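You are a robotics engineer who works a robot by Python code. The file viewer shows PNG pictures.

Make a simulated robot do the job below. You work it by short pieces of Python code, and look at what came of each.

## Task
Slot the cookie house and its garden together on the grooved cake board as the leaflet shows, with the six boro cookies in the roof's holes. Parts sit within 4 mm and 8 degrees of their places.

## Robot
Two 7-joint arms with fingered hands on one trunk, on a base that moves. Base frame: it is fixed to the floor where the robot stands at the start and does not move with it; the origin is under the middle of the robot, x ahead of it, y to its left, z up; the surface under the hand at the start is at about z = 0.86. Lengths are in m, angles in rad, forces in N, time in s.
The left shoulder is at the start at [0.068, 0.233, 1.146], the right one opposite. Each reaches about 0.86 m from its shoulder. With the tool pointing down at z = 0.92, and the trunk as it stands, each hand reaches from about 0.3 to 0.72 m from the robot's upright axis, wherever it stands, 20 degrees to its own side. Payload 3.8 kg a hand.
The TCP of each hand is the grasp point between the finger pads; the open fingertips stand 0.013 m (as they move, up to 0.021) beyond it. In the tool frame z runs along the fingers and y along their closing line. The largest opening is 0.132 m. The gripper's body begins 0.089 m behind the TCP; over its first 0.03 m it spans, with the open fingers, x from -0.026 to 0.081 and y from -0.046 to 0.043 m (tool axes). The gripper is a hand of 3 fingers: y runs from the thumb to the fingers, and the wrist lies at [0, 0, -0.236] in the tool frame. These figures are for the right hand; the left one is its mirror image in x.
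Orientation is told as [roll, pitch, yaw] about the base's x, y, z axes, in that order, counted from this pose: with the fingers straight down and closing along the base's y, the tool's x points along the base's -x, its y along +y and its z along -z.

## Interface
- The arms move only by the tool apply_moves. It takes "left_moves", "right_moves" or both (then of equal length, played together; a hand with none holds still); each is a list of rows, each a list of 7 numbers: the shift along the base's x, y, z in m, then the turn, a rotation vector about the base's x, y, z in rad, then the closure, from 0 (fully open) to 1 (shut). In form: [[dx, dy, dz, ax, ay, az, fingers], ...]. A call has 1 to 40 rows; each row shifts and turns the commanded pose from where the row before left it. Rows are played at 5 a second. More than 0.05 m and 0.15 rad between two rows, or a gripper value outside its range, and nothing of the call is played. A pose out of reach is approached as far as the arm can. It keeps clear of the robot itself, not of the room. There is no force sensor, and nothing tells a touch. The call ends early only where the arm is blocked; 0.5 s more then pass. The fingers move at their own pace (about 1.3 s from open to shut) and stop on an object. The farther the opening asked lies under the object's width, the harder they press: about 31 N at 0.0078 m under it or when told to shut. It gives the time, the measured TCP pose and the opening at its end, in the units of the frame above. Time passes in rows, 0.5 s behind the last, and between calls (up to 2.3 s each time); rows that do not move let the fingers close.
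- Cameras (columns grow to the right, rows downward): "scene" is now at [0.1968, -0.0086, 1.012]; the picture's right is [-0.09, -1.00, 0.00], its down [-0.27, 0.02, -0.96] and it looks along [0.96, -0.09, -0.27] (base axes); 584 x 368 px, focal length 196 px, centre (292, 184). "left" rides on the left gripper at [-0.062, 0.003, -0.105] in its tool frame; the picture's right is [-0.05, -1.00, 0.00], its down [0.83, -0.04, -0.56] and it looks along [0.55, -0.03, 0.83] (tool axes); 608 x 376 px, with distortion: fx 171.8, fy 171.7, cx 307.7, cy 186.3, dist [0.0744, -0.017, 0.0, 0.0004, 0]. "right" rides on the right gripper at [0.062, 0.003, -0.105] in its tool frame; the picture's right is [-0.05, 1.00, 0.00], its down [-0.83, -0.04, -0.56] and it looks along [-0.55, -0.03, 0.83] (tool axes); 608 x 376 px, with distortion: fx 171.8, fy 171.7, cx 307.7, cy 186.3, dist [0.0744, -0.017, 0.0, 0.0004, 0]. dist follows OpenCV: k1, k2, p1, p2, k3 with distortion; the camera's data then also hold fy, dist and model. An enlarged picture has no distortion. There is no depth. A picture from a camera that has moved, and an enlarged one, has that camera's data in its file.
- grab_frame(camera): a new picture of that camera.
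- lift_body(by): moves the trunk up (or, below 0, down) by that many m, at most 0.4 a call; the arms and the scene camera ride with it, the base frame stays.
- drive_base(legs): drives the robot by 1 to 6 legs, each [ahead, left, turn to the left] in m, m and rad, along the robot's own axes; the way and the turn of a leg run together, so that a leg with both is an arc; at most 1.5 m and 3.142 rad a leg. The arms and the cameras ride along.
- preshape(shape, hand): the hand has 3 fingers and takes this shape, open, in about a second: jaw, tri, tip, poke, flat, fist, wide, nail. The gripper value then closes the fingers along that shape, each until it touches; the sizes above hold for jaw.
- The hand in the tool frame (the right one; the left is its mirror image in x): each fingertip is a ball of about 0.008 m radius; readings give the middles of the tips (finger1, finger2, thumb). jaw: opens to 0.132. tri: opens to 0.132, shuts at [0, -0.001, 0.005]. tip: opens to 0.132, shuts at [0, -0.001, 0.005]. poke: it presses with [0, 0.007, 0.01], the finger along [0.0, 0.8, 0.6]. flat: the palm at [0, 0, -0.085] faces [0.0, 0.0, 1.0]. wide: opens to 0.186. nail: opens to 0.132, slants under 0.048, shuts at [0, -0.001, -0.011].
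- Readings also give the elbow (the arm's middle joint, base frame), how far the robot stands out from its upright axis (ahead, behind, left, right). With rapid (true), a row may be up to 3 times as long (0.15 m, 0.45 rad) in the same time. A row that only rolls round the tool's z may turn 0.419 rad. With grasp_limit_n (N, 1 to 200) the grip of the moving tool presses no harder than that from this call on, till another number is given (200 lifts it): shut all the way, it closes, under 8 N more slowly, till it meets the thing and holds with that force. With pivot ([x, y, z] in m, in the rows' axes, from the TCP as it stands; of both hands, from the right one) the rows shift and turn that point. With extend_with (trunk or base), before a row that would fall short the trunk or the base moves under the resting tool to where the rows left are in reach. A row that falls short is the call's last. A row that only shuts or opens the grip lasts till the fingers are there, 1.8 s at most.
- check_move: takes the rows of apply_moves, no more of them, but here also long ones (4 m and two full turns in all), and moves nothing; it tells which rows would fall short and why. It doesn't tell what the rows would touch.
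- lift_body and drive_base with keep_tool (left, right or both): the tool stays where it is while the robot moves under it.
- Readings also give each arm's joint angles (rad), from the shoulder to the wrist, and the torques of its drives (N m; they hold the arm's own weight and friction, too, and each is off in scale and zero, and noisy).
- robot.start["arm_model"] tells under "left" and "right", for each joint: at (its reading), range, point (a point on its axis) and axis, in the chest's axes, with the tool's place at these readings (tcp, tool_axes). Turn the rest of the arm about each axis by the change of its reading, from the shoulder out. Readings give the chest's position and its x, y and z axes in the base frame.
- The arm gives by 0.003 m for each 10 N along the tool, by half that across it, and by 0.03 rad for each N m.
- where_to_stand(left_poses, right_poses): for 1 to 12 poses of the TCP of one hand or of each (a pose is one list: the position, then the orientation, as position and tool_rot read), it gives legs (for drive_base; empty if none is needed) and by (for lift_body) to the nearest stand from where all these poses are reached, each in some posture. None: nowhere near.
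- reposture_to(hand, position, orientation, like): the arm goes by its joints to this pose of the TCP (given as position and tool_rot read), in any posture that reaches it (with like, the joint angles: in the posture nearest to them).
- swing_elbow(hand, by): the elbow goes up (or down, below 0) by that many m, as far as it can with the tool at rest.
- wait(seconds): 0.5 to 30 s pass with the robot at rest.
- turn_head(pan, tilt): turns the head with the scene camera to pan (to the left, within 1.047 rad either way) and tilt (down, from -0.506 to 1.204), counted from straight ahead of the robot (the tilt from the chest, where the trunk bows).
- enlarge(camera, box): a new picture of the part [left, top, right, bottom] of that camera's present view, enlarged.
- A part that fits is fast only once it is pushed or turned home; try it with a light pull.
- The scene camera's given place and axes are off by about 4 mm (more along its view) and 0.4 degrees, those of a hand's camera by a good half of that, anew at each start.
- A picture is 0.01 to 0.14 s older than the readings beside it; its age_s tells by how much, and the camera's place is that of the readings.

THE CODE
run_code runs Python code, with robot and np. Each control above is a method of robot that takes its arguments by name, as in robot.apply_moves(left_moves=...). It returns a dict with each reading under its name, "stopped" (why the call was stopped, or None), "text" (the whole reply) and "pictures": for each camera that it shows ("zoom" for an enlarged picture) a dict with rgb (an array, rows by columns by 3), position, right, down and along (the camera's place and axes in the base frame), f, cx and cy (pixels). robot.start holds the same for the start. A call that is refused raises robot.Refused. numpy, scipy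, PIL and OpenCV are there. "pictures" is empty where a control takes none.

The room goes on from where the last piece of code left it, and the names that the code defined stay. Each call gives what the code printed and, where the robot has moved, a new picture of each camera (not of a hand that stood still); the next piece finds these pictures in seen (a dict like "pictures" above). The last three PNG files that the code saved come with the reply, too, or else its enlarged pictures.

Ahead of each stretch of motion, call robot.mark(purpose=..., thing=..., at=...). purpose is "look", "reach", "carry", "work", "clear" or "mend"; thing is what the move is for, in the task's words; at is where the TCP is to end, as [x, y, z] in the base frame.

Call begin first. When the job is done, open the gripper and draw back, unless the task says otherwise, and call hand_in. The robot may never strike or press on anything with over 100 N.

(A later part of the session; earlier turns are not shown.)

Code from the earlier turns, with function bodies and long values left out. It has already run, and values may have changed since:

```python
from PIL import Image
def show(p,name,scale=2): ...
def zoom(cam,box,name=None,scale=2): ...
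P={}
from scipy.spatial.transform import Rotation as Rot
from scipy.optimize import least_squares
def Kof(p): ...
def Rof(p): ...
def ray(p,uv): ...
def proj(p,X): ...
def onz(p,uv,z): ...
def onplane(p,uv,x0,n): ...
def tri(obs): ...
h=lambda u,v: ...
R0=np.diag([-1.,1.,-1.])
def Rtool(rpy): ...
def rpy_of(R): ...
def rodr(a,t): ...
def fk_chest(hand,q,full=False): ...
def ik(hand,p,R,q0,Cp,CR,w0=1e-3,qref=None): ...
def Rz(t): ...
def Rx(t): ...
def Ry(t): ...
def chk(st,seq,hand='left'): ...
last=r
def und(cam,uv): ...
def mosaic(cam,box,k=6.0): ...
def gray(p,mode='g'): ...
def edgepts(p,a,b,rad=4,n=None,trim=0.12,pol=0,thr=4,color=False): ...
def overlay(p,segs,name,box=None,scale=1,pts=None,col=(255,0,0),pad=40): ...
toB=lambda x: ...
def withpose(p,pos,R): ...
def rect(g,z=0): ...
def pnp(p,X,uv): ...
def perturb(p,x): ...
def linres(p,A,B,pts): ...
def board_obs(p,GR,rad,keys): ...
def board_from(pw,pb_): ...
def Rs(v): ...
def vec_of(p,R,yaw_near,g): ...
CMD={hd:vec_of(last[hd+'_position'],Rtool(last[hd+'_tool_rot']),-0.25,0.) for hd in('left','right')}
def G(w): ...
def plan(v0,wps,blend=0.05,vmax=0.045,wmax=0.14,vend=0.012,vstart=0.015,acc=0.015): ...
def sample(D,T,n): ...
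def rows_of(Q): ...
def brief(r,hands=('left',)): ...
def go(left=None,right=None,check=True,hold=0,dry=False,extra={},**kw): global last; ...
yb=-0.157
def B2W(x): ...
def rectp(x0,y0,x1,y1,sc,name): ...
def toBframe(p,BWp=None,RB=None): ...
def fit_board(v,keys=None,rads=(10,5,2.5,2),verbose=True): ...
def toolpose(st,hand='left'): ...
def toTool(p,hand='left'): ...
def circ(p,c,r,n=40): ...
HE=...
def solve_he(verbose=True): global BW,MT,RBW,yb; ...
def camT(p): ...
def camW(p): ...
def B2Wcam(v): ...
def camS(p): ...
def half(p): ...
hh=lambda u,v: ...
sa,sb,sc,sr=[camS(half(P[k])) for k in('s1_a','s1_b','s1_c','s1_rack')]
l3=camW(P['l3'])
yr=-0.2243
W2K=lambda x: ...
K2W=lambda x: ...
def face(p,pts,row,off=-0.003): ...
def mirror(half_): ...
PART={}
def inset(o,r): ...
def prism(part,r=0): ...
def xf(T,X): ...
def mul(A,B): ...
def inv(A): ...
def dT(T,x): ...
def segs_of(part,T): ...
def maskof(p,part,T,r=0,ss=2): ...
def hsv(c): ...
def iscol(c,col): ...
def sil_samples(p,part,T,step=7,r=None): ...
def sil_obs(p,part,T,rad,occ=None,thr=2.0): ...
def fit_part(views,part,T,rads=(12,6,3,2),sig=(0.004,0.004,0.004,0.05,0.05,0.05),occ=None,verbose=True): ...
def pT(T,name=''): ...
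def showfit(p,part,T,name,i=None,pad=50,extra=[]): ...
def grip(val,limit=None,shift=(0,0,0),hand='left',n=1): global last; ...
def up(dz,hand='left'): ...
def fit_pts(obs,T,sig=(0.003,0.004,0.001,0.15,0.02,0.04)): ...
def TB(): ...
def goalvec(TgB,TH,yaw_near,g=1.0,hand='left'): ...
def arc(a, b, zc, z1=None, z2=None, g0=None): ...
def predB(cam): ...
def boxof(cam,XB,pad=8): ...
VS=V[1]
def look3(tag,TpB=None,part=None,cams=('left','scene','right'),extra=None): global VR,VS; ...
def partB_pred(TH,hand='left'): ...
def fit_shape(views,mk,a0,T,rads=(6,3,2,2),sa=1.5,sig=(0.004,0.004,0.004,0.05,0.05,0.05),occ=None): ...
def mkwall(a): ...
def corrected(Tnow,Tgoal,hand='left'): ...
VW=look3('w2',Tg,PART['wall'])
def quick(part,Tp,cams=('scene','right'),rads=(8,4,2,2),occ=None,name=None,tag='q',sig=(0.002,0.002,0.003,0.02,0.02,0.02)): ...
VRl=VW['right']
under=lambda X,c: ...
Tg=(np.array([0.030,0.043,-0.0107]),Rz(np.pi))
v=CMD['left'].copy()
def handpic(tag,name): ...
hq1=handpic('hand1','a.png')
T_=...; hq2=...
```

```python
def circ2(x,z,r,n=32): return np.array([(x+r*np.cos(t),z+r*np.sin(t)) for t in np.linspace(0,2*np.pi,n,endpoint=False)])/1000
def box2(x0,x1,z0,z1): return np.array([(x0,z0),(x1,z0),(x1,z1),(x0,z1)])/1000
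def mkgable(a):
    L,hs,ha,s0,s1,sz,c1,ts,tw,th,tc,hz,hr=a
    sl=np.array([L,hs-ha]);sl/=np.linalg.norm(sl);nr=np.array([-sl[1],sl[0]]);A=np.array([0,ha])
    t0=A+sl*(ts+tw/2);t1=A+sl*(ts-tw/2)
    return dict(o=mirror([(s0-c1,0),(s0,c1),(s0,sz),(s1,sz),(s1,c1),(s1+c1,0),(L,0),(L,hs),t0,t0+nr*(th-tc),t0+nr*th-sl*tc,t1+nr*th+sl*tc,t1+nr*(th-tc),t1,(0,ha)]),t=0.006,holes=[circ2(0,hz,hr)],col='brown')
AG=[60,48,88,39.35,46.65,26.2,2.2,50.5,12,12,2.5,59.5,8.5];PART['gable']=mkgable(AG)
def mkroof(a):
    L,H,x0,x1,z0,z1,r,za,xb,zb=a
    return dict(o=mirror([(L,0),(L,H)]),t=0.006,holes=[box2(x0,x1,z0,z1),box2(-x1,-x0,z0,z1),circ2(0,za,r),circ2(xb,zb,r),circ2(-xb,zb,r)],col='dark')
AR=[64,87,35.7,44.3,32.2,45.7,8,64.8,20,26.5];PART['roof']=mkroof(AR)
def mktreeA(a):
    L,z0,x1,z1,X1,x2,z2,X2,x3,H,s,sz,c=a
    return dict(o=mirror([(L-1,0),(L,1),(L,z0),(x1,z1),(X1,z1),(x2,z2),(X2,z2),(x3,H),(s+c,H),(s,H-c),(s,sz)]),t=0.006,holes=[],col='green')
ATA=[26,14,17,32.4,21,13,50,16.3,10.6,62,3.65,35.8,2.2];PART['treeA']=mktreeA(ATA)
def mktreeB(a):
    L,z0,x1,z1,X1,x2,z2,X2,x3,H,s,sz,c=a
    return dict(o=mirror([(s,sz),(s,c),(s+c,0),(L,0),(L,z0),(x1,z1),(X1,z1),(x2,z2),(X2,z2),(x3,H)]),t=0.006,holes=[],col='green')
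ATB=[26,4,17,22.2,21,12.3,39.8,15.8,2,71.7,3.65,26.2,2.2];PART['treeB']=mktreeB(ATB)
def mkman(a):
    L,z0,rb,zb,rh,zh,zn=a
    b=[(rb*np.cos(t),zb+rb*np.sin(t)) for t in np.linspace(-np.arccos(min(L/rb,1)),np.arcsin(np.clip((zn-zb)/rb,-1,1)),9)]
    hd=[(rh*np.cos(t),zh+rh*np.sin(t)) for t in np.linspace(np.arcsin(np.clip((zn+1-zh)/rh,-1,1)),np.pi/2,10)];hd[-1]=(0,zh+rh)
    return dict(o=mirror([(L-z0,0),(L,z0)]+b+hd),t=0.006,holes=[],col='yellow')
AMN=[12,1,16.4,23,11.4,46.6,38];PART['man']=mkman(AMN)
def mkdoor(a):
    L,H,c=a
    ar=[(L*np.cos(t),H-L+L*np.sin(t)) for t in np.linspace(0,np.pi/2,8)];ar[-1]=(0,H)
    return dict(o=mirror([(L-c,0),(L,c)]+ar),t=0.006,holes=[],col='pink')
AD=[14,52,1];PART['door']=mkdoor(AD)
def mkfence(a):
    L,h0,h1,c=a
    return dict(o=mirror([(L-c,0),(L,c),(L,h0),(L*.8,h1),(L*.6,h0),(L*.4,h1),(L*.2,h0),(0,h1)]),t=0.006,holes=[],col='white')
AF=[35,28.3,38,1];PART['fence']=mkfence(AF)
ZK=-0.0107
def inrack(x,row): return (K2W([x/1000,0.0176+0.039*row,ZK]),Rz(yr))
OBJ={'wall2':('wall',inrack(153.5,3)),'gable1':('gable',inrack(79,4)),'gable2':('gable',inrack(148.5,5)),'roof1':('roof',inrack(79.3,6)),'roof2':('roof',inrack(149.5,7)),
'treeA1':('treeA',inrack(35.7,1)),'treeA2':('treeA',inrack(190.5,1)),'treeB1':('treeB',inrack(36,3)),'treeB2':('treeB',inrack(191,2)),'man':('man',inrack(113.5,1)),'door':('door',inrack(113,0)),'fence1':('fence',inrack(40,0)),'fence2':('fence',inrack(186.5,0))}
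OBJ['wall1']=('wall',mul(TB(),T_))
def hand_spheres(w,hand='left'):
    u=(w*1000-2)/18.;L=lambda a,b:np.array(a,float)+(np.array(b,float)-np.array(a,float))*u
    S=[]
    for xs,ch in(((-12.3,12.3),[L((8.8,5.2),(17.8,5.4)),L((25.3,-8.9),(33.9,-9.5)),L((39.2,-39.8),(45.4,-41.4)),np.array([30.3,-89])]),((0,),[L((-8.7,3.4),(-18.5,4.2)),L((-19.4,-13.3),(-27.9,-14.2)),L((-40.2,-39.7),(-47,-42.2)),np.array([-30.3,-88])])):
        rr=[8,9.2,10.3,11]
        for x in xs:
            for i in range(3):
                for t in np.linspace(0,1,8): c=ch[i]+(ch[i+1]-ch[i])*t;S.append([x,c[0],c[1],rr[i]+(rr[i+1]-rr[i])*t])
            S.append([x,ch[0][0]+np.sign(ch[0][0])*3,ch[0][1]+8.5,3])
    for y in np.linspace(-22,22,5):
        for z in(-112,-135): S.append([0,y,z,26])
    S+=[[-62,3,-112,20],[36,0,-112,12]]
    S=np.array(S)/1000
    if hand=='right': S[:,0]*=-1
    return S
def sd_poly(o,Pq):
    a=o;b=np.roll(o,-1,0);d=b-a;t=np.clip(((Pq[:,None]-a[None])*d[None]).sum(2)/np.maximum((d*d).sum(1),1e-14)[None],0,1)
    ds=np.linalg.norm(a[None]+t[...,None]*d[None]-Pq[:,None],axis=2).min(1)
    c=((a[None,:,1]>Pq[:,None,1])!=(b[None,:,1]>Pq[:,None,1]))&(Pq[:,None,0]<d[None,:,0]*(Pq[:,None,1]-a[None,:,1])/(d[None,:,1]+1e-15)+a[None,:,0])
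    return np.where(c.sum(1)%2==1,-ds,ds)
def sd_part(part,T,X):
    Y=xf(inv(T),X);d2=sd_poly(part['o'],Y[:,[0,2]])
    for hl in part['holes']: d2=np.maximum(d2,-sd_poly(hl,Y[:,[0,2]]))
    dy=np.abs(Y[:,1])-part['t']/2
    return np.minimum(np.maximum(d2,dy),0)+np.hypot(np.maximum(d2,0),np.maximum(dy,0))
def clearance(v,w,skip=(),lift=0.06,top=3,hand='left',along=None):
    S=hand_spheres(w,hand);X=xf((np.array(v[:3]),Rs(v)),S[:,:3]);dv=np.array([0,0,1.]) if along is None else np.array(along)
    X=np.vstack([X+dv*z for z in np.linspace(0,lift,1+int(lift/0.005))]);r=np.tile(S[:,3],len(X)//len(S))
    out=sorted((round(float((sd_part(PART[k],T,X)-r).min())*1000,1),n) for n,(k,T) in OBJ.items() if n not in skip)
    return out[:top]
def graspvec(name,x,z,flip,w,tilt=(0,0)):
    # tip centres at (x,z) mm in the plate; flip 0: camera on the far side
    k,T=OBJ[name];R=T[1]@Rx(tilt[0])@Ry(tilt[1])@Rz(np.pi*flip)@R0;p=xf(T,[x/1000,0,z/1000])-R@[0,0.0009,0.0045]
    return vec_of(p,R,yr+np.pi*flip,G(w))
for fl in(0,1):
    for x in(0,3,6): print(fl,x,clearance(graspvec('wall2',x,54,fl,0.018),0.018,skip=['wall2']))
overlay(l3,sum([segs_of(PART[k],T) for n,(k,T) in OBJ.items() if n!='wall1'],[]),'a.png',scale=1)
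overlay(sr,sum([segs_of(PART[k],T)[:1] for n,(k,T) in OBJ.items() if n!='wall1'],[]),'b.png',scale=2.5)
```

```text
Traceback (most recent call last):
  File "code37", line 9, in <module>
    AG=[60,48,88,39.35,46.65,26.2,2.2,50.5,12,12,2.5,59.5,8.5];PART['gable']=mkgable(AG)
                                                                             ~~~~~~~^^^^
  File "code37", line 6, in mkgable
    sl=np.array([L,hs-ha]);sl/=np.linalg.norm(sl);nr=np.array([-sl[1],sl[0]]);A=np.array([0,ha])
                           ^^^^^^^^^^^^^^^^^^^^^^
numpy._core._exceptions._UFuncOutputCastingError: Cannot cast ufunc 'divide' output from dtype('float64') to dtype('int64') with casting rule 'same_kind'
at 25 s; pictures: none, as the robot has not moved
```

```python
def mkgable(a):
    L,hs,ha,s0,s1,sz,c1,ts,tw,th,tc,hz,hr=map(float,a)
    sl=np.array([L,hs-ha]);sl/=np.linalg.norm(sl);nr=np.array([-sl[1],sl[0]]);A=np.array([0,ha])
    t0=A+sl*(ts+tw/2);t1=A+sl*(ts-tw/2)
    return dict(o=mirror([(s0-c1,0),(s0,c1),(s0,sz),(s1,sz),(s1,c1),(s1+c1,0),(L,0),(L,hs),t0,t0+nr*(th-tc),t0+nr*th-sl*tc,t1+nr*th+sl*tc,t1+nr*(th-tc),t1,(0,ha)]),t=0.006,holes=[circ2(0,hz,hr)],col='brown')
AG=[60,48,88,39.35,46.65,26.2,2.2,50.5,12,12,2.5,59.5,8.5];PART['gable']=mkgable(AG)
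def mkroof(a):
    L,H,x0,x1,z0,z1,r,za,xb,zb=a
    return dict(o=mirror([(L,0),(L,H)]),t=0.006,holes=[box2(x0,x1,z0,z1),box2(-x1,-x0,z0,z1),circ2(0,za,r),circ2(xb,zb,r),circ2(-xb,zb,r)],col='dark')
AR=[64,87,35.7,44.3,32.2,45.7,8,64.8,20,26.5];PART['roof']=mkroof(AR)
def mktreeA(a):
    L,z0,x1,z1,X1,x2,z2,X2,x3,H,s,sz,c=a
    return dict(o=mirror([(L-1,0),(L,1),(L,z0),(x1,z1),(X1,z1),(x2,z2),(X2,z2),(x3,H),(s+c,H),(s,H-c),(s,sz)]),t=0.006,holes=[],col='green')
ATA=[26,14,17,32.4,21,13,50,16.3,10.6,62,3.65,35.8,2.2];PART['treeA']=mktreeA(ATA)
def mktreeB(a):
    L,z0,x1,z1,X1,x2,z2,X2,x3,H,s,sz,c=a
    return dict(o=mirror([(s,sz),(s,c),(s+c,0),(L,0),(L,z0),(x1,z1),(X1,z1),(x2,z2),(X2,z2),(x3,H)]),t=0.006,holes=[],col='green')
ATB=[26,4,17,22.2,21,12.3,39.8,15.8,2,71.7,3.65,26.2,2.2];PART['treeB']=mktreeB(ATB)
def mkman(a):
    L,z0,rb,zb,rh,zh,zn=a
    b=[(rb*np.cos(t),zb+rb*np.sin(t)) for t in np.linspace(-np.arccos(min(L/rb,1)),np.arcsin(np.clip((zn-zb)/rb,-1,1)),9)]
    hd=[(rh*np.cos(t),zh+rh*np.sin(t)) for t in np.linspace(np.arcsin(np.clip((zn+1-zh)/rh,-1,1)),np.pi/2,10)];hd[-1]=(0,zh+rh)
    return dict(o=mirror([(L-z0,0),(L,z0)]+b+hd),t=0.006,holes=[],col='yellow')
AMN=[12,1,16.4,23,11.4,46.6,36];PART['man']=mkman(AMN)
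def mkdoor(a):
    L,H,c=a
    ar=[(L*np.cos(t),H-L+L*np.sin(t)) for t in np.linspace(0,np.pi/2,8)];ar[-1]=(0,H)
    return dict(o=mirror([(L-c,0),(L,c)]+ar),t=0.006,holes=[],col='pink')
AD=[14,52,1];PART['door']=mkdoor(AD)
def mkfence(a):
    L,h0,h1,c=a
    return dict(o=mirror([(L-c,0),(L,c),(L,h0),(L*.8,h1),(L*.6,h0),(L*.4,h1),(L*.2,h0),(0,h1)]),t=0.006,holes=[],col='white')
AF=[35,28.3,38,1];PART['fence']=mkfence(AF)
ZK=-0.0107
def inrack(x,row): return (K2W([x/1000,0.0176+0.039*row,ZK]),Rz(yr))
OBJ={'wall2':('wall',inrack(153.5,3)),'gable1':('gable',inrack(79,4)),'gable2':('gable',inrack(148.5,5)),'roof1':('roof',inrack(79.3,6)),'roof2':('roof',inrack(149.5,7)),
'treeA1':('treeA',inrack(35.7,1)),'treeA2':('treeA',inrack(190.5,1)),'treeB1':('treeB',inrack(36,3)),'treeB2':('treeB',inrack(191,2)),'man':('man',inrack(113.5,1)),'door':('door',inrack(113,0)),'fence1':('fence',inrack(40,0)),'fence2':('fence',inrack(186.5,0))}
OBJ['wall1']=('wall',mul(TB(),T_))
def hand_spheres(w,hand='left'):
    u=(w*1000-2)/18.;L=lambda a,b:np.array(a,float)+(np.array(b,float)-np.array(a,float))*u
    S=[]
    for xs,ch in(((-12.3,12.3),[L((8.8,5.2),(17.8,5.4)),L((25.3,-8.9),(33.9,-9.5)),L((39.2,-39.8),(45.4,-41.4)),np.array([30.3,-89])]),((0,),[L((-8.7,3.4),(-18.5,4.2)),L((-19.4,-13.3),(-27.9,-14.2)),L((-40.2,-39.7),(-47,-42.2)),np.array([-30.3,-88])])):
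        rr=[8,9.2,10.3,11]
        for x in xs:
            for i in range(3):
                for t in np.linspace(0,1,8): c=ch[i]+(ch[i+1]-ch[i])*t;S.append([x,c[0],c[1],rr[i]+(rr[i+1]-rr[i])*t])
            S.append([x,ch[0][0]+np.sign(ch[0][0])*3,ch[0][1]+8.5,3])
    for y in np.linspace(-22,22,5):
        for z in(-112,-135): S.append([0,y,z,26])
    S+=[[-62,3,-112,20],[36,0,-112,12]]
    S=np.array(S)/1000
    if hand=='right': S[:,0]*=-1
    return S
def sd_poly(o,Pq):
    a=o;b=np.roll(o,-1,0);d=b-a;t=np.clip(((Pq[:,None]-a[None])*d[None]).sum(2)/np.maximum((d*d).sum(1),1e-14)[None],0,1)
    ds=np.linalg.norm(a[None]+t[...,None]*d[None]-Pq[:,None],axis=2).min(1)
    c=((a[None,:,1]>Pq[:,None,1])!=(b[None,:,1]>Pq[:,None,1]))&(Pq[:,None,0]<d[None,:,0]*(Pq[:,None,1]-a[None,:,1])/(d[None,:,1]+1e-15)+a[None,:,0])
    return np.where(c.sum(1)%2==1,-ds,ds)
def sd_part(part,T,X):
    Y=xf(inv(T),X);d2=sd_poly(part['o'],Y[:,[0,2]])
    for hl in part['holes']: d2=np.maximum(d2,-sd_poly(hl,Y[:,[0,2]]))
    dy=np.abs(Y[:,1])-part['t']/2
    return np.minimum(np.maximum(d2,dy),0)+np.hypot(np.maximum(d2,0),np.maximum(dy,0))
def clearance(v,w,skip=(),lift=0.06,top=3,hand='left',along=None):
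    S=hand_spheres(w,hand);X=xf((np.array(v[:3]),Rs(v)),S[:,:3]);dv=np.array([0,0,1.]) if along is None else np.array(along)
    X=np.vstack([X+dv*z for z in np.linspace(0,lift,1+int(lift/0.005))]);r=np.tile(S[:,3],len(X)//len(S))
    out=sorted((round(float((sd_part(PART[k],T,X)-r).min())*1000,1),n) for n,(k,T) in OBJ.items() if n not in skip and np.linalg.norm(T[0]-v[:3])<0.3)
    return out[:top]
def graspvec(name,x,z,flip,w,tilt=(0,0)):
    # tip centres at (x,z) mm in the plate; flip 0: camera on the far side
    k,T=OBJ[name];R=T[1]@Rx(tilt[0])@Ry(tilt[1])@Rz(np.pi*flip)@R0;p=xf(T,[x/1000,0,z/1000])-R@[0,0.0009,0.0045]
    return vec_of(p,R,yr+np.pi*flip,G(w))
for fl in(0,1):
    for x in(0,3,6): print(fl,x,clearance(graspvec('wall2',x,54,fl,0.018),0.018,skip=['wall2']))
overlay(l3,sum([segs_of(PART[k],T) for n,(k,T) in OBJ.items() if n!='wall1'],[]),'a.png',scale=1)
overlay(sr,sum([segs_of(PART[k],T)[:1] for n,(k,T) in OBJ.items() if n!='wall1'],[]),'b.png',scale=2.5)
```

```text
0 0 [(1.9, 'gable1'), (23.2, 'treeB2'), (23.8, 'gable2')]
0 3 [(4.7, 'gable1'), (20.8, 'treeB2'), (23.3, 'gable2')]
0 6 [(7.5, 'gable1'), (18.5, 'treeB2'), (23.0, 'gable2')]
1 0 [(10.9, 'treeB2'), (15.4, 'gable1'), (20.6, 'gable2')]
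1 3 [(8.3, 'treeB2'), (17.4, 'gable1'), (21.2, 'gable2')]
1 6 [(5.6, 'treeB2'), (19.5, 'gable1'), (22.0, 'gable2')]
at 25 s; pictures: a.png, b.png
```

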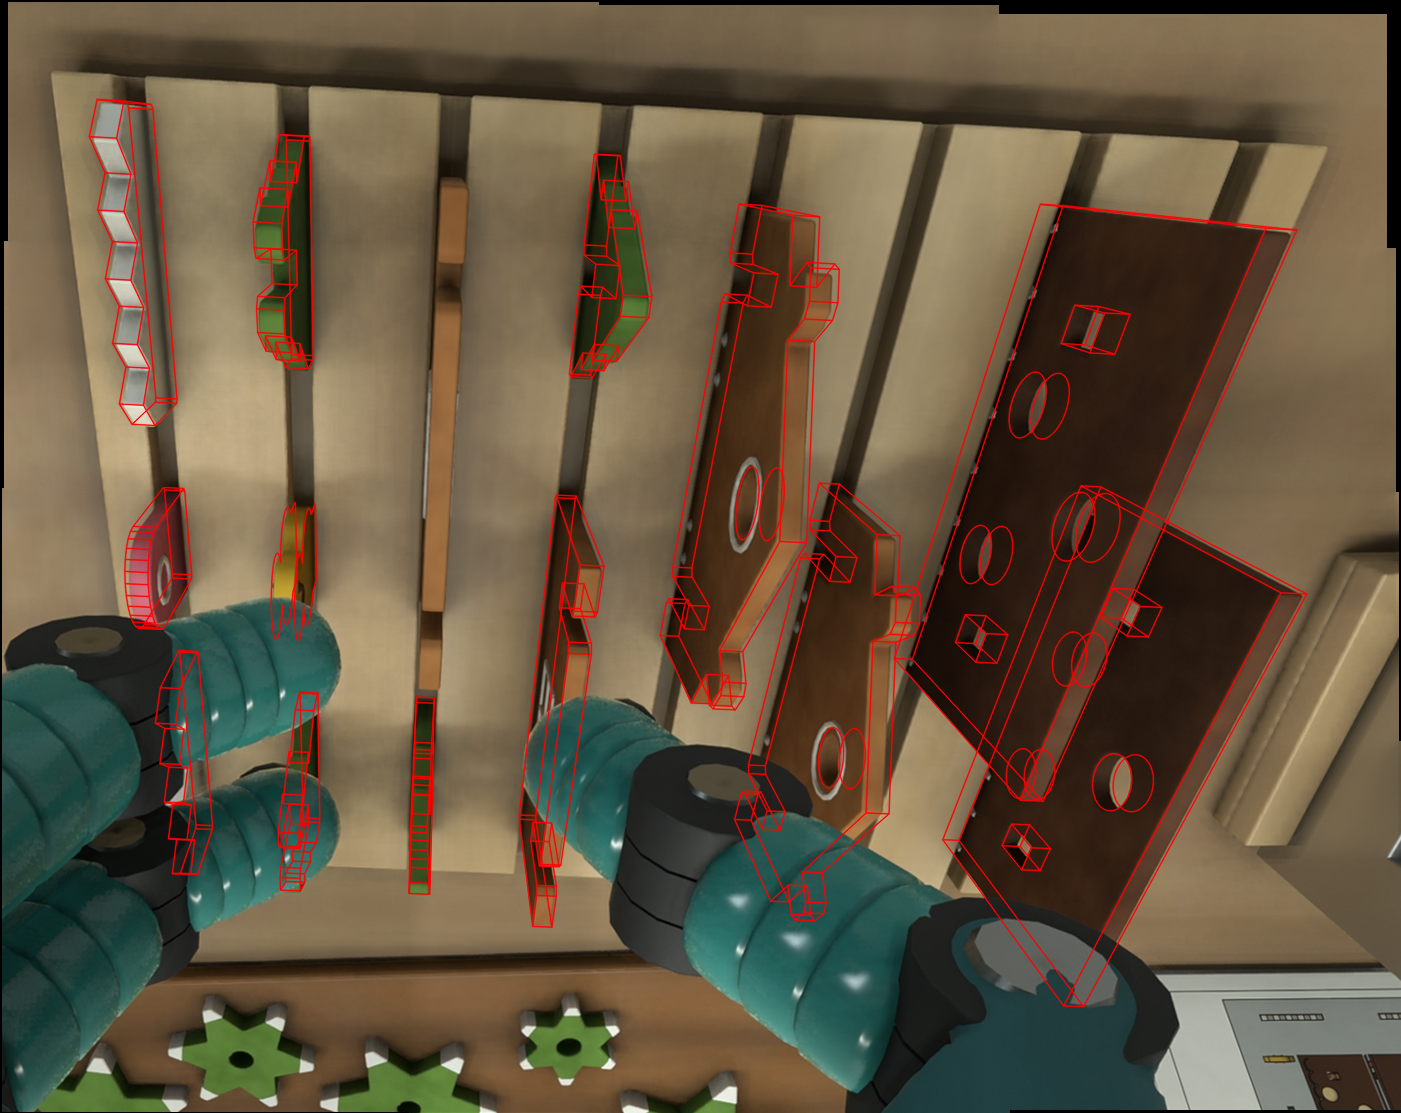

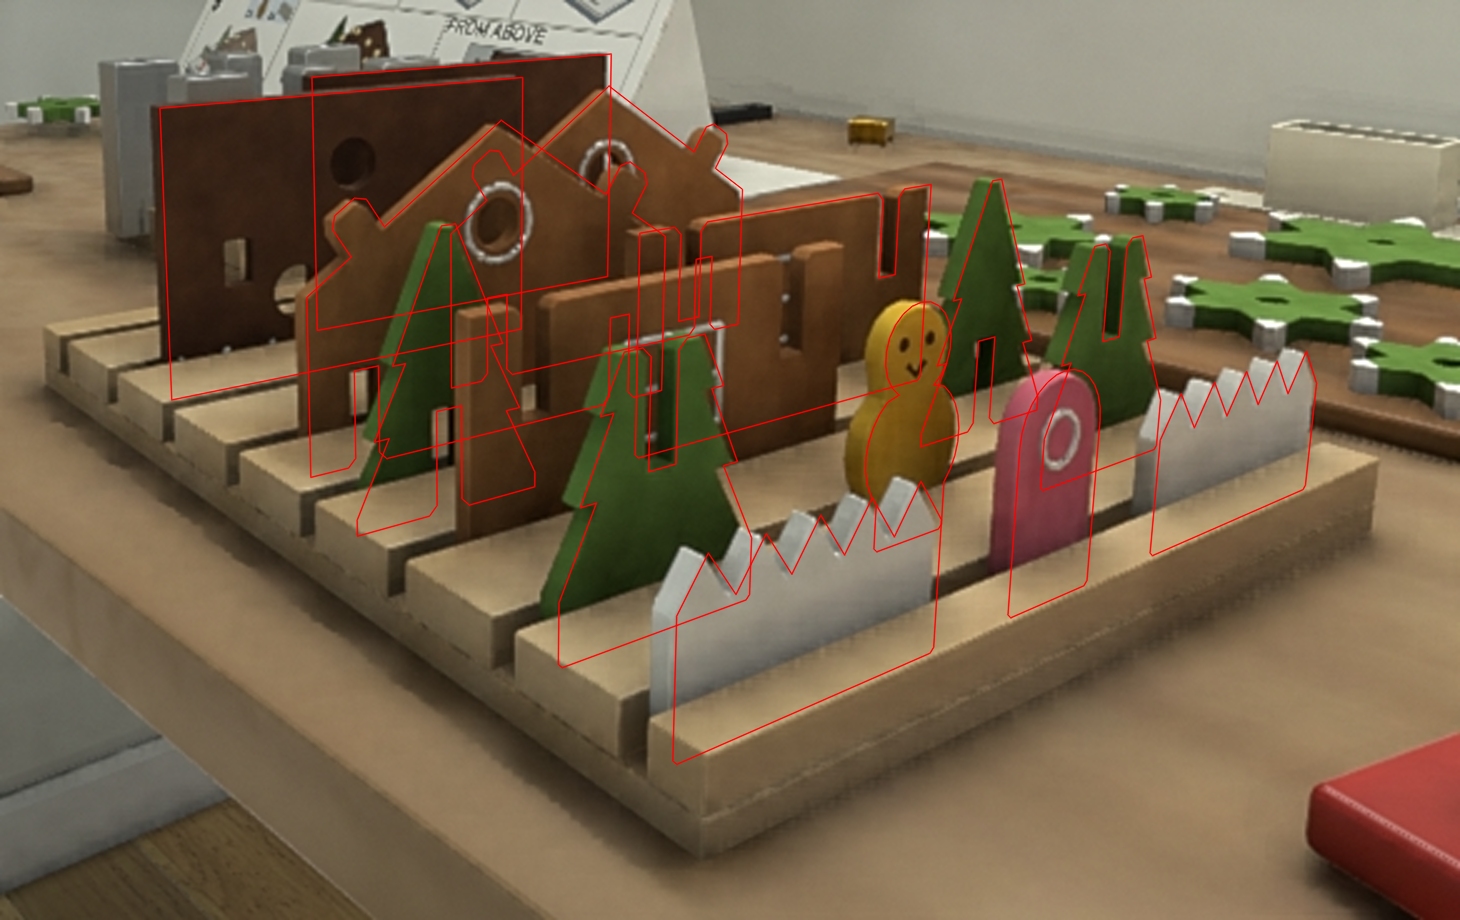

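```python
g=graspvec('wall2',4,54,0,0.018,tilt=(0.057,0));print(g,clearance(g,0.018,skip=['wall2']))
robot.mark(purpose='reach',thing='second side wall',at=[float(x) for x in g[:3]])
r=go(left=arc(CMD['left'],g,1.03,1.0,1.02),vend=0.006,blend=0.04)
def lookgrasp(name,tag,box=(240,30,390,260),fn='a.png'):
    k,T=OBJ[name];P[tag]=mosaic('left',list(box));v=camT(P[tag]);T0=mul(inv(toolpose(last)),T)
    T1=fit_part([v],PART[k],T0,sig=(0.003,0.003,0.0005,0.002,0.002,0.01),rads=(14,7,3,2));pT(T0,'pred');pT(T1,'seen')
    showfit(v,PART[k],T1,fn,0,pad=200);return T1
TH=lookgrasp('wall2','g2');print('plate at tip level',xf(TH,[0.004,0,0.054])*1000)
```

```text
[ 0.5556  0.2833  0.9257  0.0556 -0.0127 -0.2243  0.8636] [(6.2, 'gable1'), (19.4, 'treeB2'), (26.5, 'gable2')]
20 rows; t 29.1 stopped None
left meas [ 0.555   0.2834  0.9251  0.0536 -0.0123 -0.226   0.0189] err mm/mrad [-0.6  0.1 -0.6 -2.   0.4 -1.7] q [1.593, 2.004, -1.494, 1.703, -1.326, 1.318, -1.499]
part fit n [299] med 0.27 sd mm/mrad [0.1  0.04 0.18 0.83 2.65 0.44]
pred pos mm [ 3.41 -1.97 57.78] rpy mrad [3086.6   -0.1 3139.9]
seen pos mm [ 3.42 -1.21 58.74] rpy mrad [3089.8   -1.3 3140.8]
plate at tip level [-0.6475  1.5898  4.8169]
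at 29 s; pictures: scene, left, a.png
```

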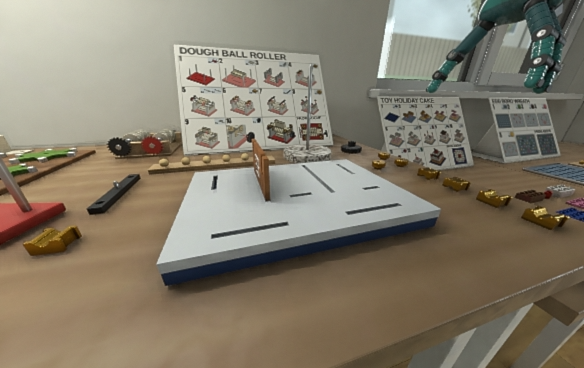

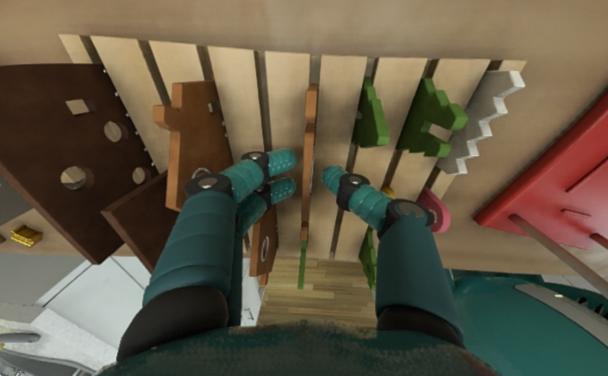

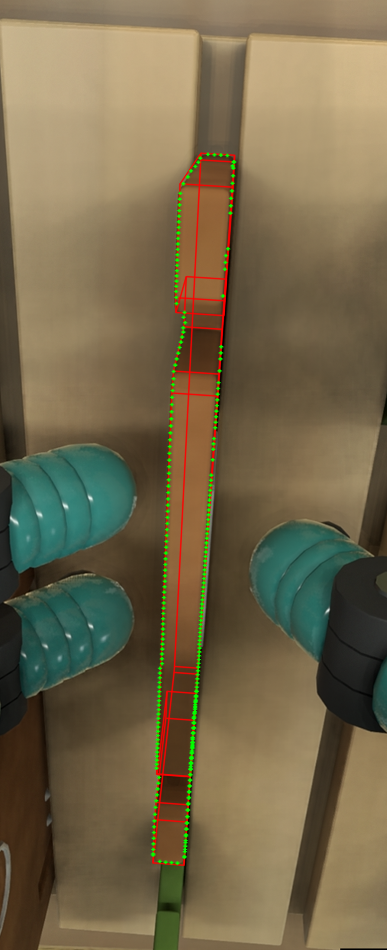

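```python
Tw1=mul(inv(TB()),OBJ['wall1'][1])
solve_he();OBJ['wall1']=('wall',mul(TB(),Tw1));PLACED={'wall1':Tw1}
Tx=fit_part([camT(P['l5'])],PART['wall'],(np.array([0.0012,-0.0015,0.0585]),Rot.from_euler('xyz',[-3.099,0,0.004]).as_matrix()),sig=(0.002,0.003,0.001,0.08,0.01,0.03),rads=(8,6,3,2))
YC=xf(Tx,[0,0,0.054])[1];print('grip centre y',YC)
TH=fit_part([camT(P['g2'])],PART['wall'],TH,sig=(0.003,0.003,0.0005,0.002,0.002,0.01),rads=(14,7,3,2));pT(TH)
def close_on(TH,xz,force=20):
    dy=xf(TH,[xz[0]/1000,0,xz[1]/1000])[1]-YC;sh=Rs(CMD['left'])[:,1]*dy;print('shift',dy)
    grip(1.0,force,shift=sh if abs(dy)>0.0005 else (0,0,0));return (TH[0]-np.array([0,dy,0]),TH[1])
TH=close_on(TH,(4,54));del OBJ['wall2']
Tg=(np.array([0.030,-0.043,0.006]),np.eye(3))
v=goalvec(Tg,TH,yb);print(v)
robot.mark(purpose='carry',thing='second side wall',at=[float(x) for x in v[:3]-[0,0,0.016]])
r=go(left=arc(CMD['left'],v,1.07,1.06,1.05),vstart=0.004,vend=0.005,blend=0.04)
Tp=partB_pred(TH);VW=look3('w3',Tp,PART['wall']);views=list(VW.values());VRl=VW['right']
T_=fit_part(views,PART['wall'],Tp);pT(T_)
for i,nm in enumerate('abc'): showfit(views[i],PART['wall'],T_,nm+'.png',i)
```

```text
mount d [-0.554  -0.0247  0.5839 -1.8503 -3.8902  0.7394  3.5092  1.1534 -2.5125 -2.7033  3.435  -3.0616] board [ 0.4418 -0.3589  0.8843] -0.15606186808609052 [0.0001 0.0002]
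[[-0.2  0.7 -0.5 -1.8 -0.2 -0.5]
 [ 0.   0.8  0.1 -2.  -0.1 -0.1]
 [ 0.2 -0.1 -0.4  1.6  0.4  0.3]
 [-0.3 -0.6  0.5  0.2 -1.1 -0.1]
 [ 0.4 -0.1 -0.1  0.6  0.2 -0.2]
 [-0.1 -0.2  0.5  0.3 -0.5  0.6]]
part fit n [228] med 0.17 sd mm/mrad [0.35 0.11 0.35 1.78 8.   0.48]
grip centre y 0.0005575708485642875
part fit n [295] med 0.26 sd mm/mrad [0.09 0.04 0.18 0.83 2.33 0.44]
 pos mm [ 3.26 -1.36 58.69] rpy mrad [3090.5   -1.6 3140.6]
shift 0.000842328757921776
t 30.4 stopped None
left meas [ 0.5556  0.2857  0.9241  0.0556 -0.0127 -0.225   0.0012] err mm/mrad [-0.2  1.6 -1.7 -0.  -0.  -0.7] q [1.593, 2.004, -1.496, 1.7, -1.326, 1.316, -1.501]
[[-0.0119, 0.0069, 0.005], [0.0122, 0.0073, 0.0047], [0.0004, -0.01, 0.0046]]
[ 0.4678 -0.4074  0.949   0.0504 -0.0094 -0.1571  1.    ]
24 rows; t 35.7 stopped None
left meas [ 0.4678 -0.4067  0.9484  0.05   -0.0163 -0.1628  0.0011] err mm/mrad [-0.   0.7 -0.6 -0.4 -7.  -5.7] q [2.114, 0.316, -1.408, 1.244, -1.381, 1.566, -0.112]
board fit: med 0.132 inl 414 / 444
left cam shift mm [ 0.62 -0.22 -0.08]
board fit: med 0.066 inl 611 / 623
scene cam shift mm [-0.15 -0.07 -1.03]
board fit: med 0.047 inl 360 / 372
right cam shift mm [-0.15 -0.52  0.47]
part fit n [260, 78, 107] med 0.29 sd mm/mrad [0.15 0.04 0.11 0.72 2.51 0.38]
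 pos mm [ 31.4  -44.89   5.9 ] rpy mrad [-26.   -5.2 -20.7]
at 36 s; pictures: scene, left, a.png, b.png, c.png
```

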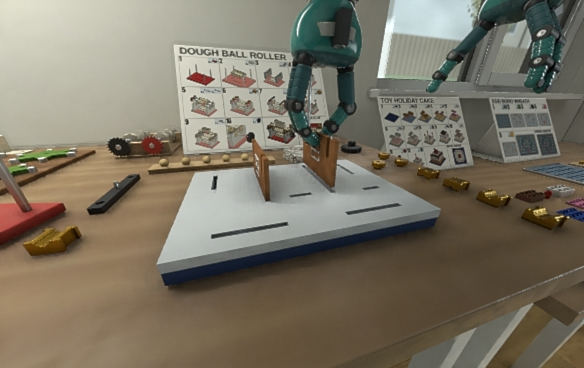

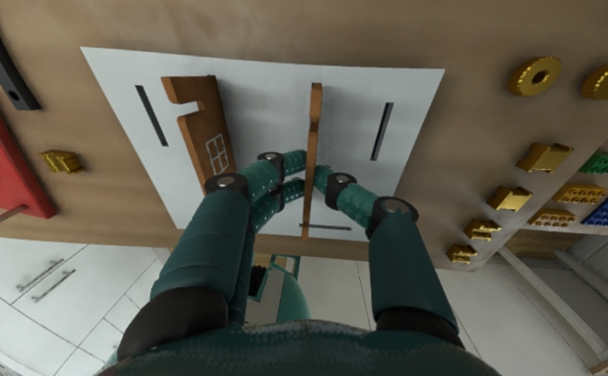

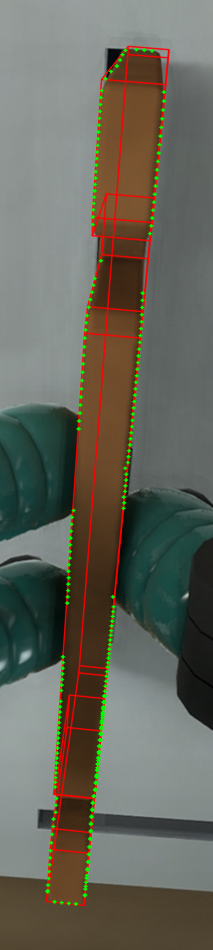

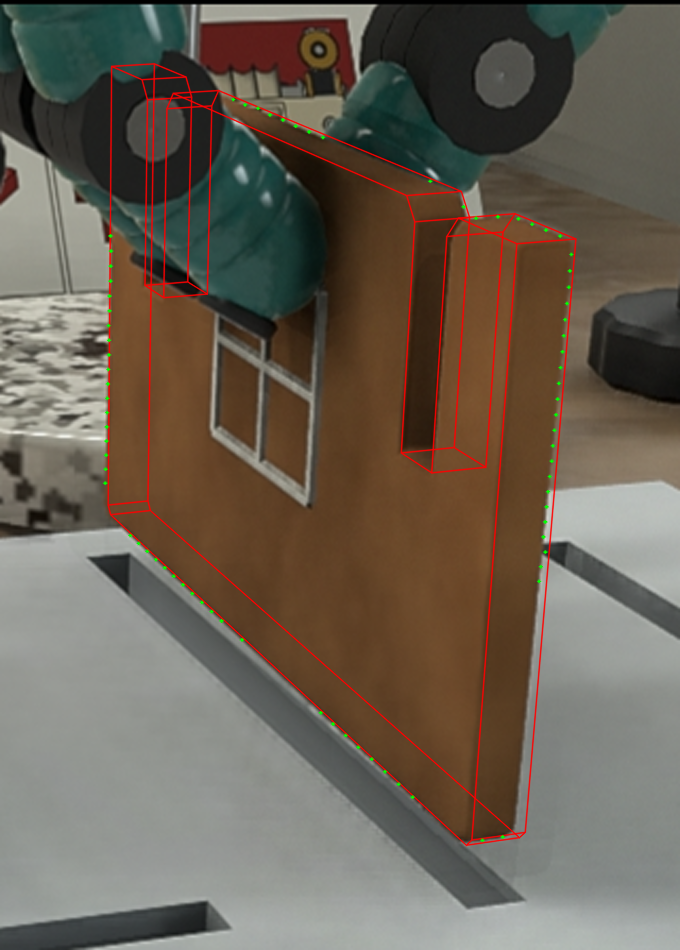

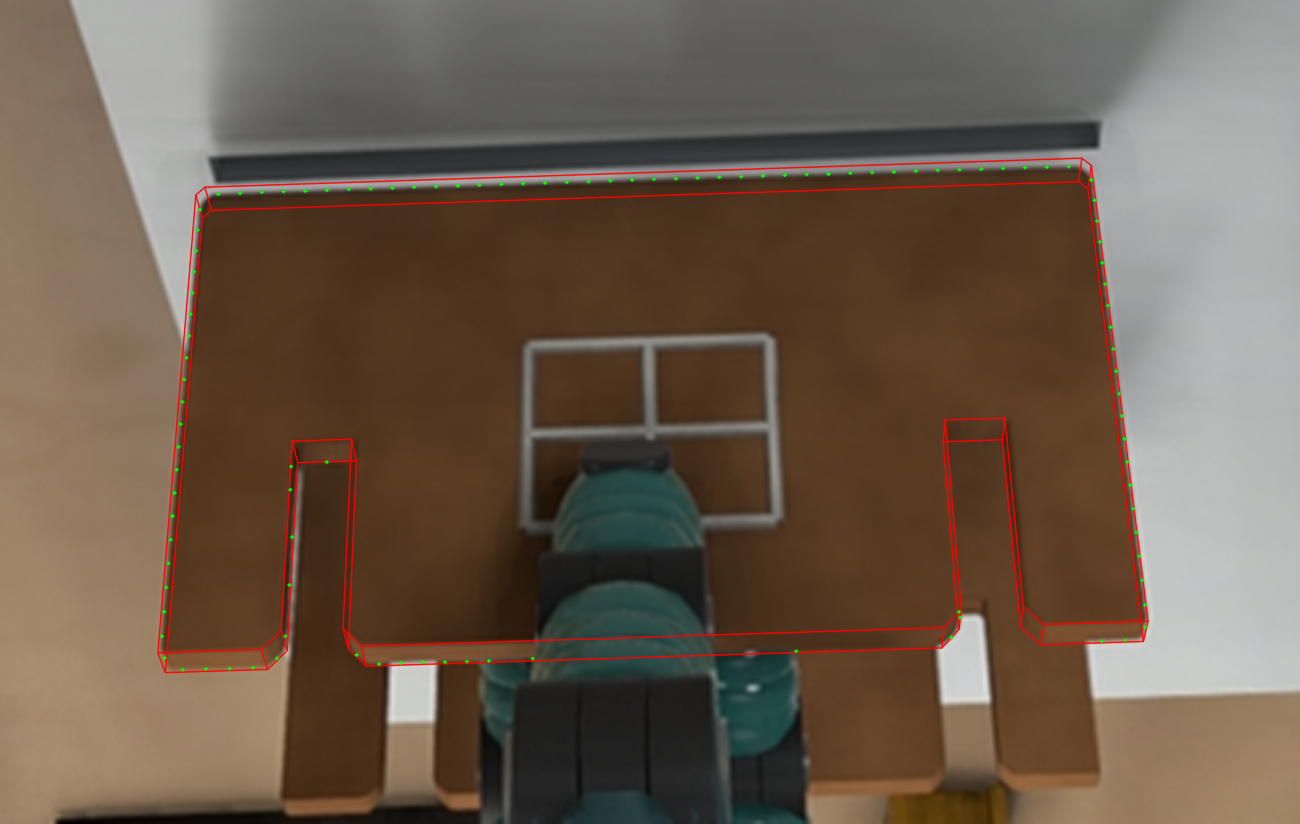

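```python
def fit_part(views,part,T,rads=(14,14,10,6,4,3,2),sig=(0.004,0.004,0.004,0.05,0.05,0.05),occ=None,verbose=True,wts=None):
    T0=T;sig=np.array(sig)
    if wts is None: wts=[(0.45 if p.get('cam')=='left' and len(views)>1 else 1.) for p in views]
    for rad in rads:
        OB=[sil_obs(p,part,T,rad,occ) for p in views]
        def f(x):
            T1=dT(T,x);res=[]
            for p,(X,N,Q,Rp),w in zip(views,OB,wts):
                if len(X): res.append(w*(((proj(p,xf(T1,X))-Q)*N).sum(1)+Rp))
            D=mul(inv(T0),T1);res.append(np.r_[D[0],Rot.from_matrix(D[1]).as_rotvec()]/sig*1.0)
            return np.concatenate(res)
        r_=least_squares(f,np.zeros(6),loss='soft_l1',f_scale=max(0.5,rad/5),x_scale=1e-3)
        if rad<=4: r_=least_squares(f,r_.x,loss='cauchy',f_scale=max(0.5,rad/4),x_scale=1e-3)
        T=dT(T,r_.x)
    J=r_.jac;sd=np.sqrt(np.diag(np.linalg.pinv(J.T@J)))*1.5
    if verbose: print('part fit n',[len(o[0]) for o in OB],'med',[np.median(np.abs(((proj(p,xf(T,X))-Q)*N).sum(1)+Rp)).round(2) if len(X) else None for p,(X,N,Q,Rp) in zip(views,OB)],'sd',(sd*1000).round(2))
    fit_part.OB=OB;return T
Ta=fit_part(views[1:],PART['wall'],Tp);pT(Ta,'scene+right')
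T_=fit_part(views,PART['wall'],Ta,rads=(8,6,4,3,2));pT(T_,'all')
def show3(views,part,T,name='a.png',pad=40,extra=[],H=820):
    ims=[]
    for i,v_ in enumerate(views):
        overlay(v_,segs_of(part,T)+extra,'_t.png',box='auto',scale=None,pts=fit_part.OB[i][2] if len(fit_part.OB)==len(views) else None,pad=pad);im=Image.open('_t.png').copy()
        sc=min(H/im.height,900/im.width);ims.append(im.resize((int(im.width*sc),int(im.height*sc)),Image.LANCZOS))
    out=Image.new('RGB',(sum(i.width for i in ims),max(i.height for i in ims)));x=0
    for i in ims: out.paste(i,(x,0));x+=i.width
    import os;os.remove('_t.png');out.save(name)
show3(views,PART['wall'],T_)
pT(mul(inv(toolpose(last)),mul(TB(),T_)),'in hand')
```

```text
part fit n [107, 104] med [np.float64(0.12), np.float64(0.27)] sd [0.14 0.09 0.08 2.82 2.25 1.26]
scene+right pos mm [ 31.19 -43.9    6.02] rpy mrad [ -8.5  -3.6 -22.9]
part fit n [253, 108, 103] med [np.float64(0.26), np.float64(0.25), np.float64(0.19)] sd [0.11 0.09 0.08 1.6  2.19 0.69]
all pos mm [ 31.24 -43.86   6.02] rpy mrad [ -9.2  -3.8 -20.8]
in hand pos mm [ 2.29 -3.74 57.96] rpy mrad [ 3080.4    -3.7 -3127.5]
at 36 s; pictures: a.png
```

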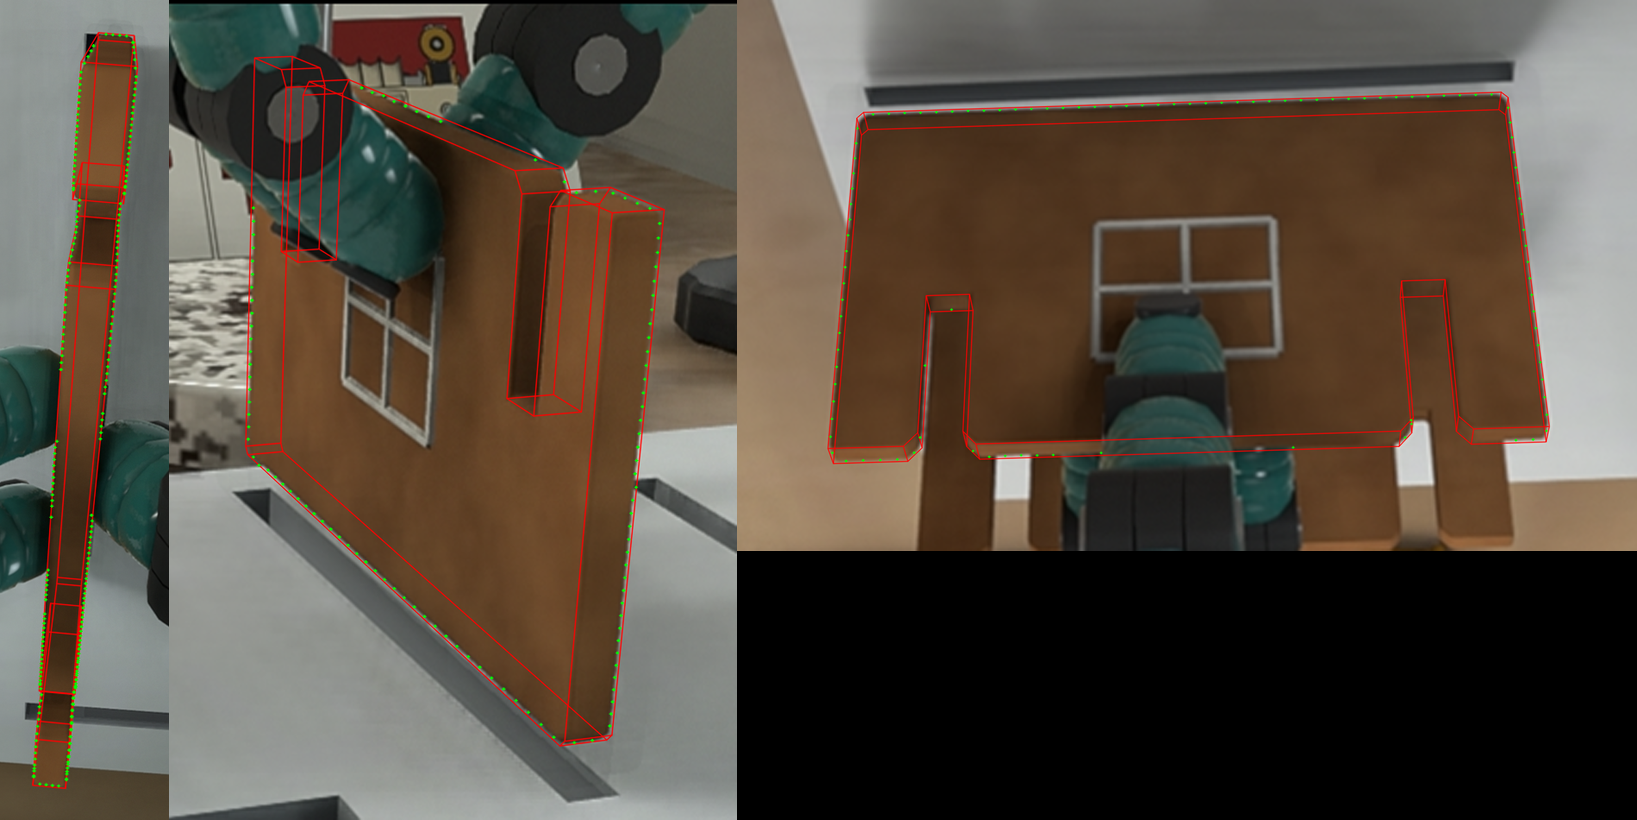

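```python
HE.append(('left',P['w3left']['state'],VW['left'],1.0))
def measure(tag,part,Tp,occ=None,cams=('left','scene','right'),show=True,extra=[]):
    global VW,VRl,views
    VW=look3(tag,Tp,part,cams);views=list(VW.values())
    if 'right' in VW: VRl=VW['right']
    if 'left' in VW: HE.append(('left',P[tag+'left']['state'],VW['left'],1.0))
    oth=[v_ for c,v_ in VW.items() if c!='left']
    Ta=fit_part(oth,part,Tp,occ=occ);pT(Ta,'others')
    T=fit_part(views,part,Ta,rads=(8,6,4,3,2),occ=occ);pT(T,'ALL')
    if show: show3(views,part,T,extra=extra)
    return T
Tg=(np.array([0.030,-0.043,0.0015]),np.eye(3))
r=go(left=[corrected(T_,Tg)],vstart=0.003,vend=0.003)
T_=measure('w4',PART['wall'],Tg)
```

```text
2 rows; t 36.4 stopped None
left meas [ 0.4671 -0.4063  0.944   0.0631 -0.0108 -0.1389  0.0011] err mm/mrad [ 0.2  0.6 -0.5  2.8 -4.8 -2.5] q [2.108, 0.307, -1.414, 1.234, -1.377, 1.571, -0.093]
board fit: med 0.144 inl 419 / 443
left cam shift mm [ 0.11 -0.22 -0.3 ]
board fit: med 0.072 inl 578 / 583
scene cam shift mm [-0.   -0.06 -0.02]
board fit: med 0.054 inl 325 / 342
right cam shift mm [-0.19 -0.64  0.62]
part fit n [105, 115] med [np.float64(0.14), np.float64(0.19)] sd [0.14 0.09 0.07 2.73 1.93 1.49]
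others pos mm [ 29.55 -43.07   1.5 ] rpy mrad [1.7 1.2 0.1]
part fit n [250, 105, 115] med [np.float64(0.29), np.float64(0.17), np.float64(0.2)] sd [0.11 0.08 0.07 1.52 1.85 0.7 ]
ALL pos mm [ 29.65 -43.04   1.48] rpy mrad [1.8 1.  2.1]
at 36 s; pictures: scene, left, a.png
```

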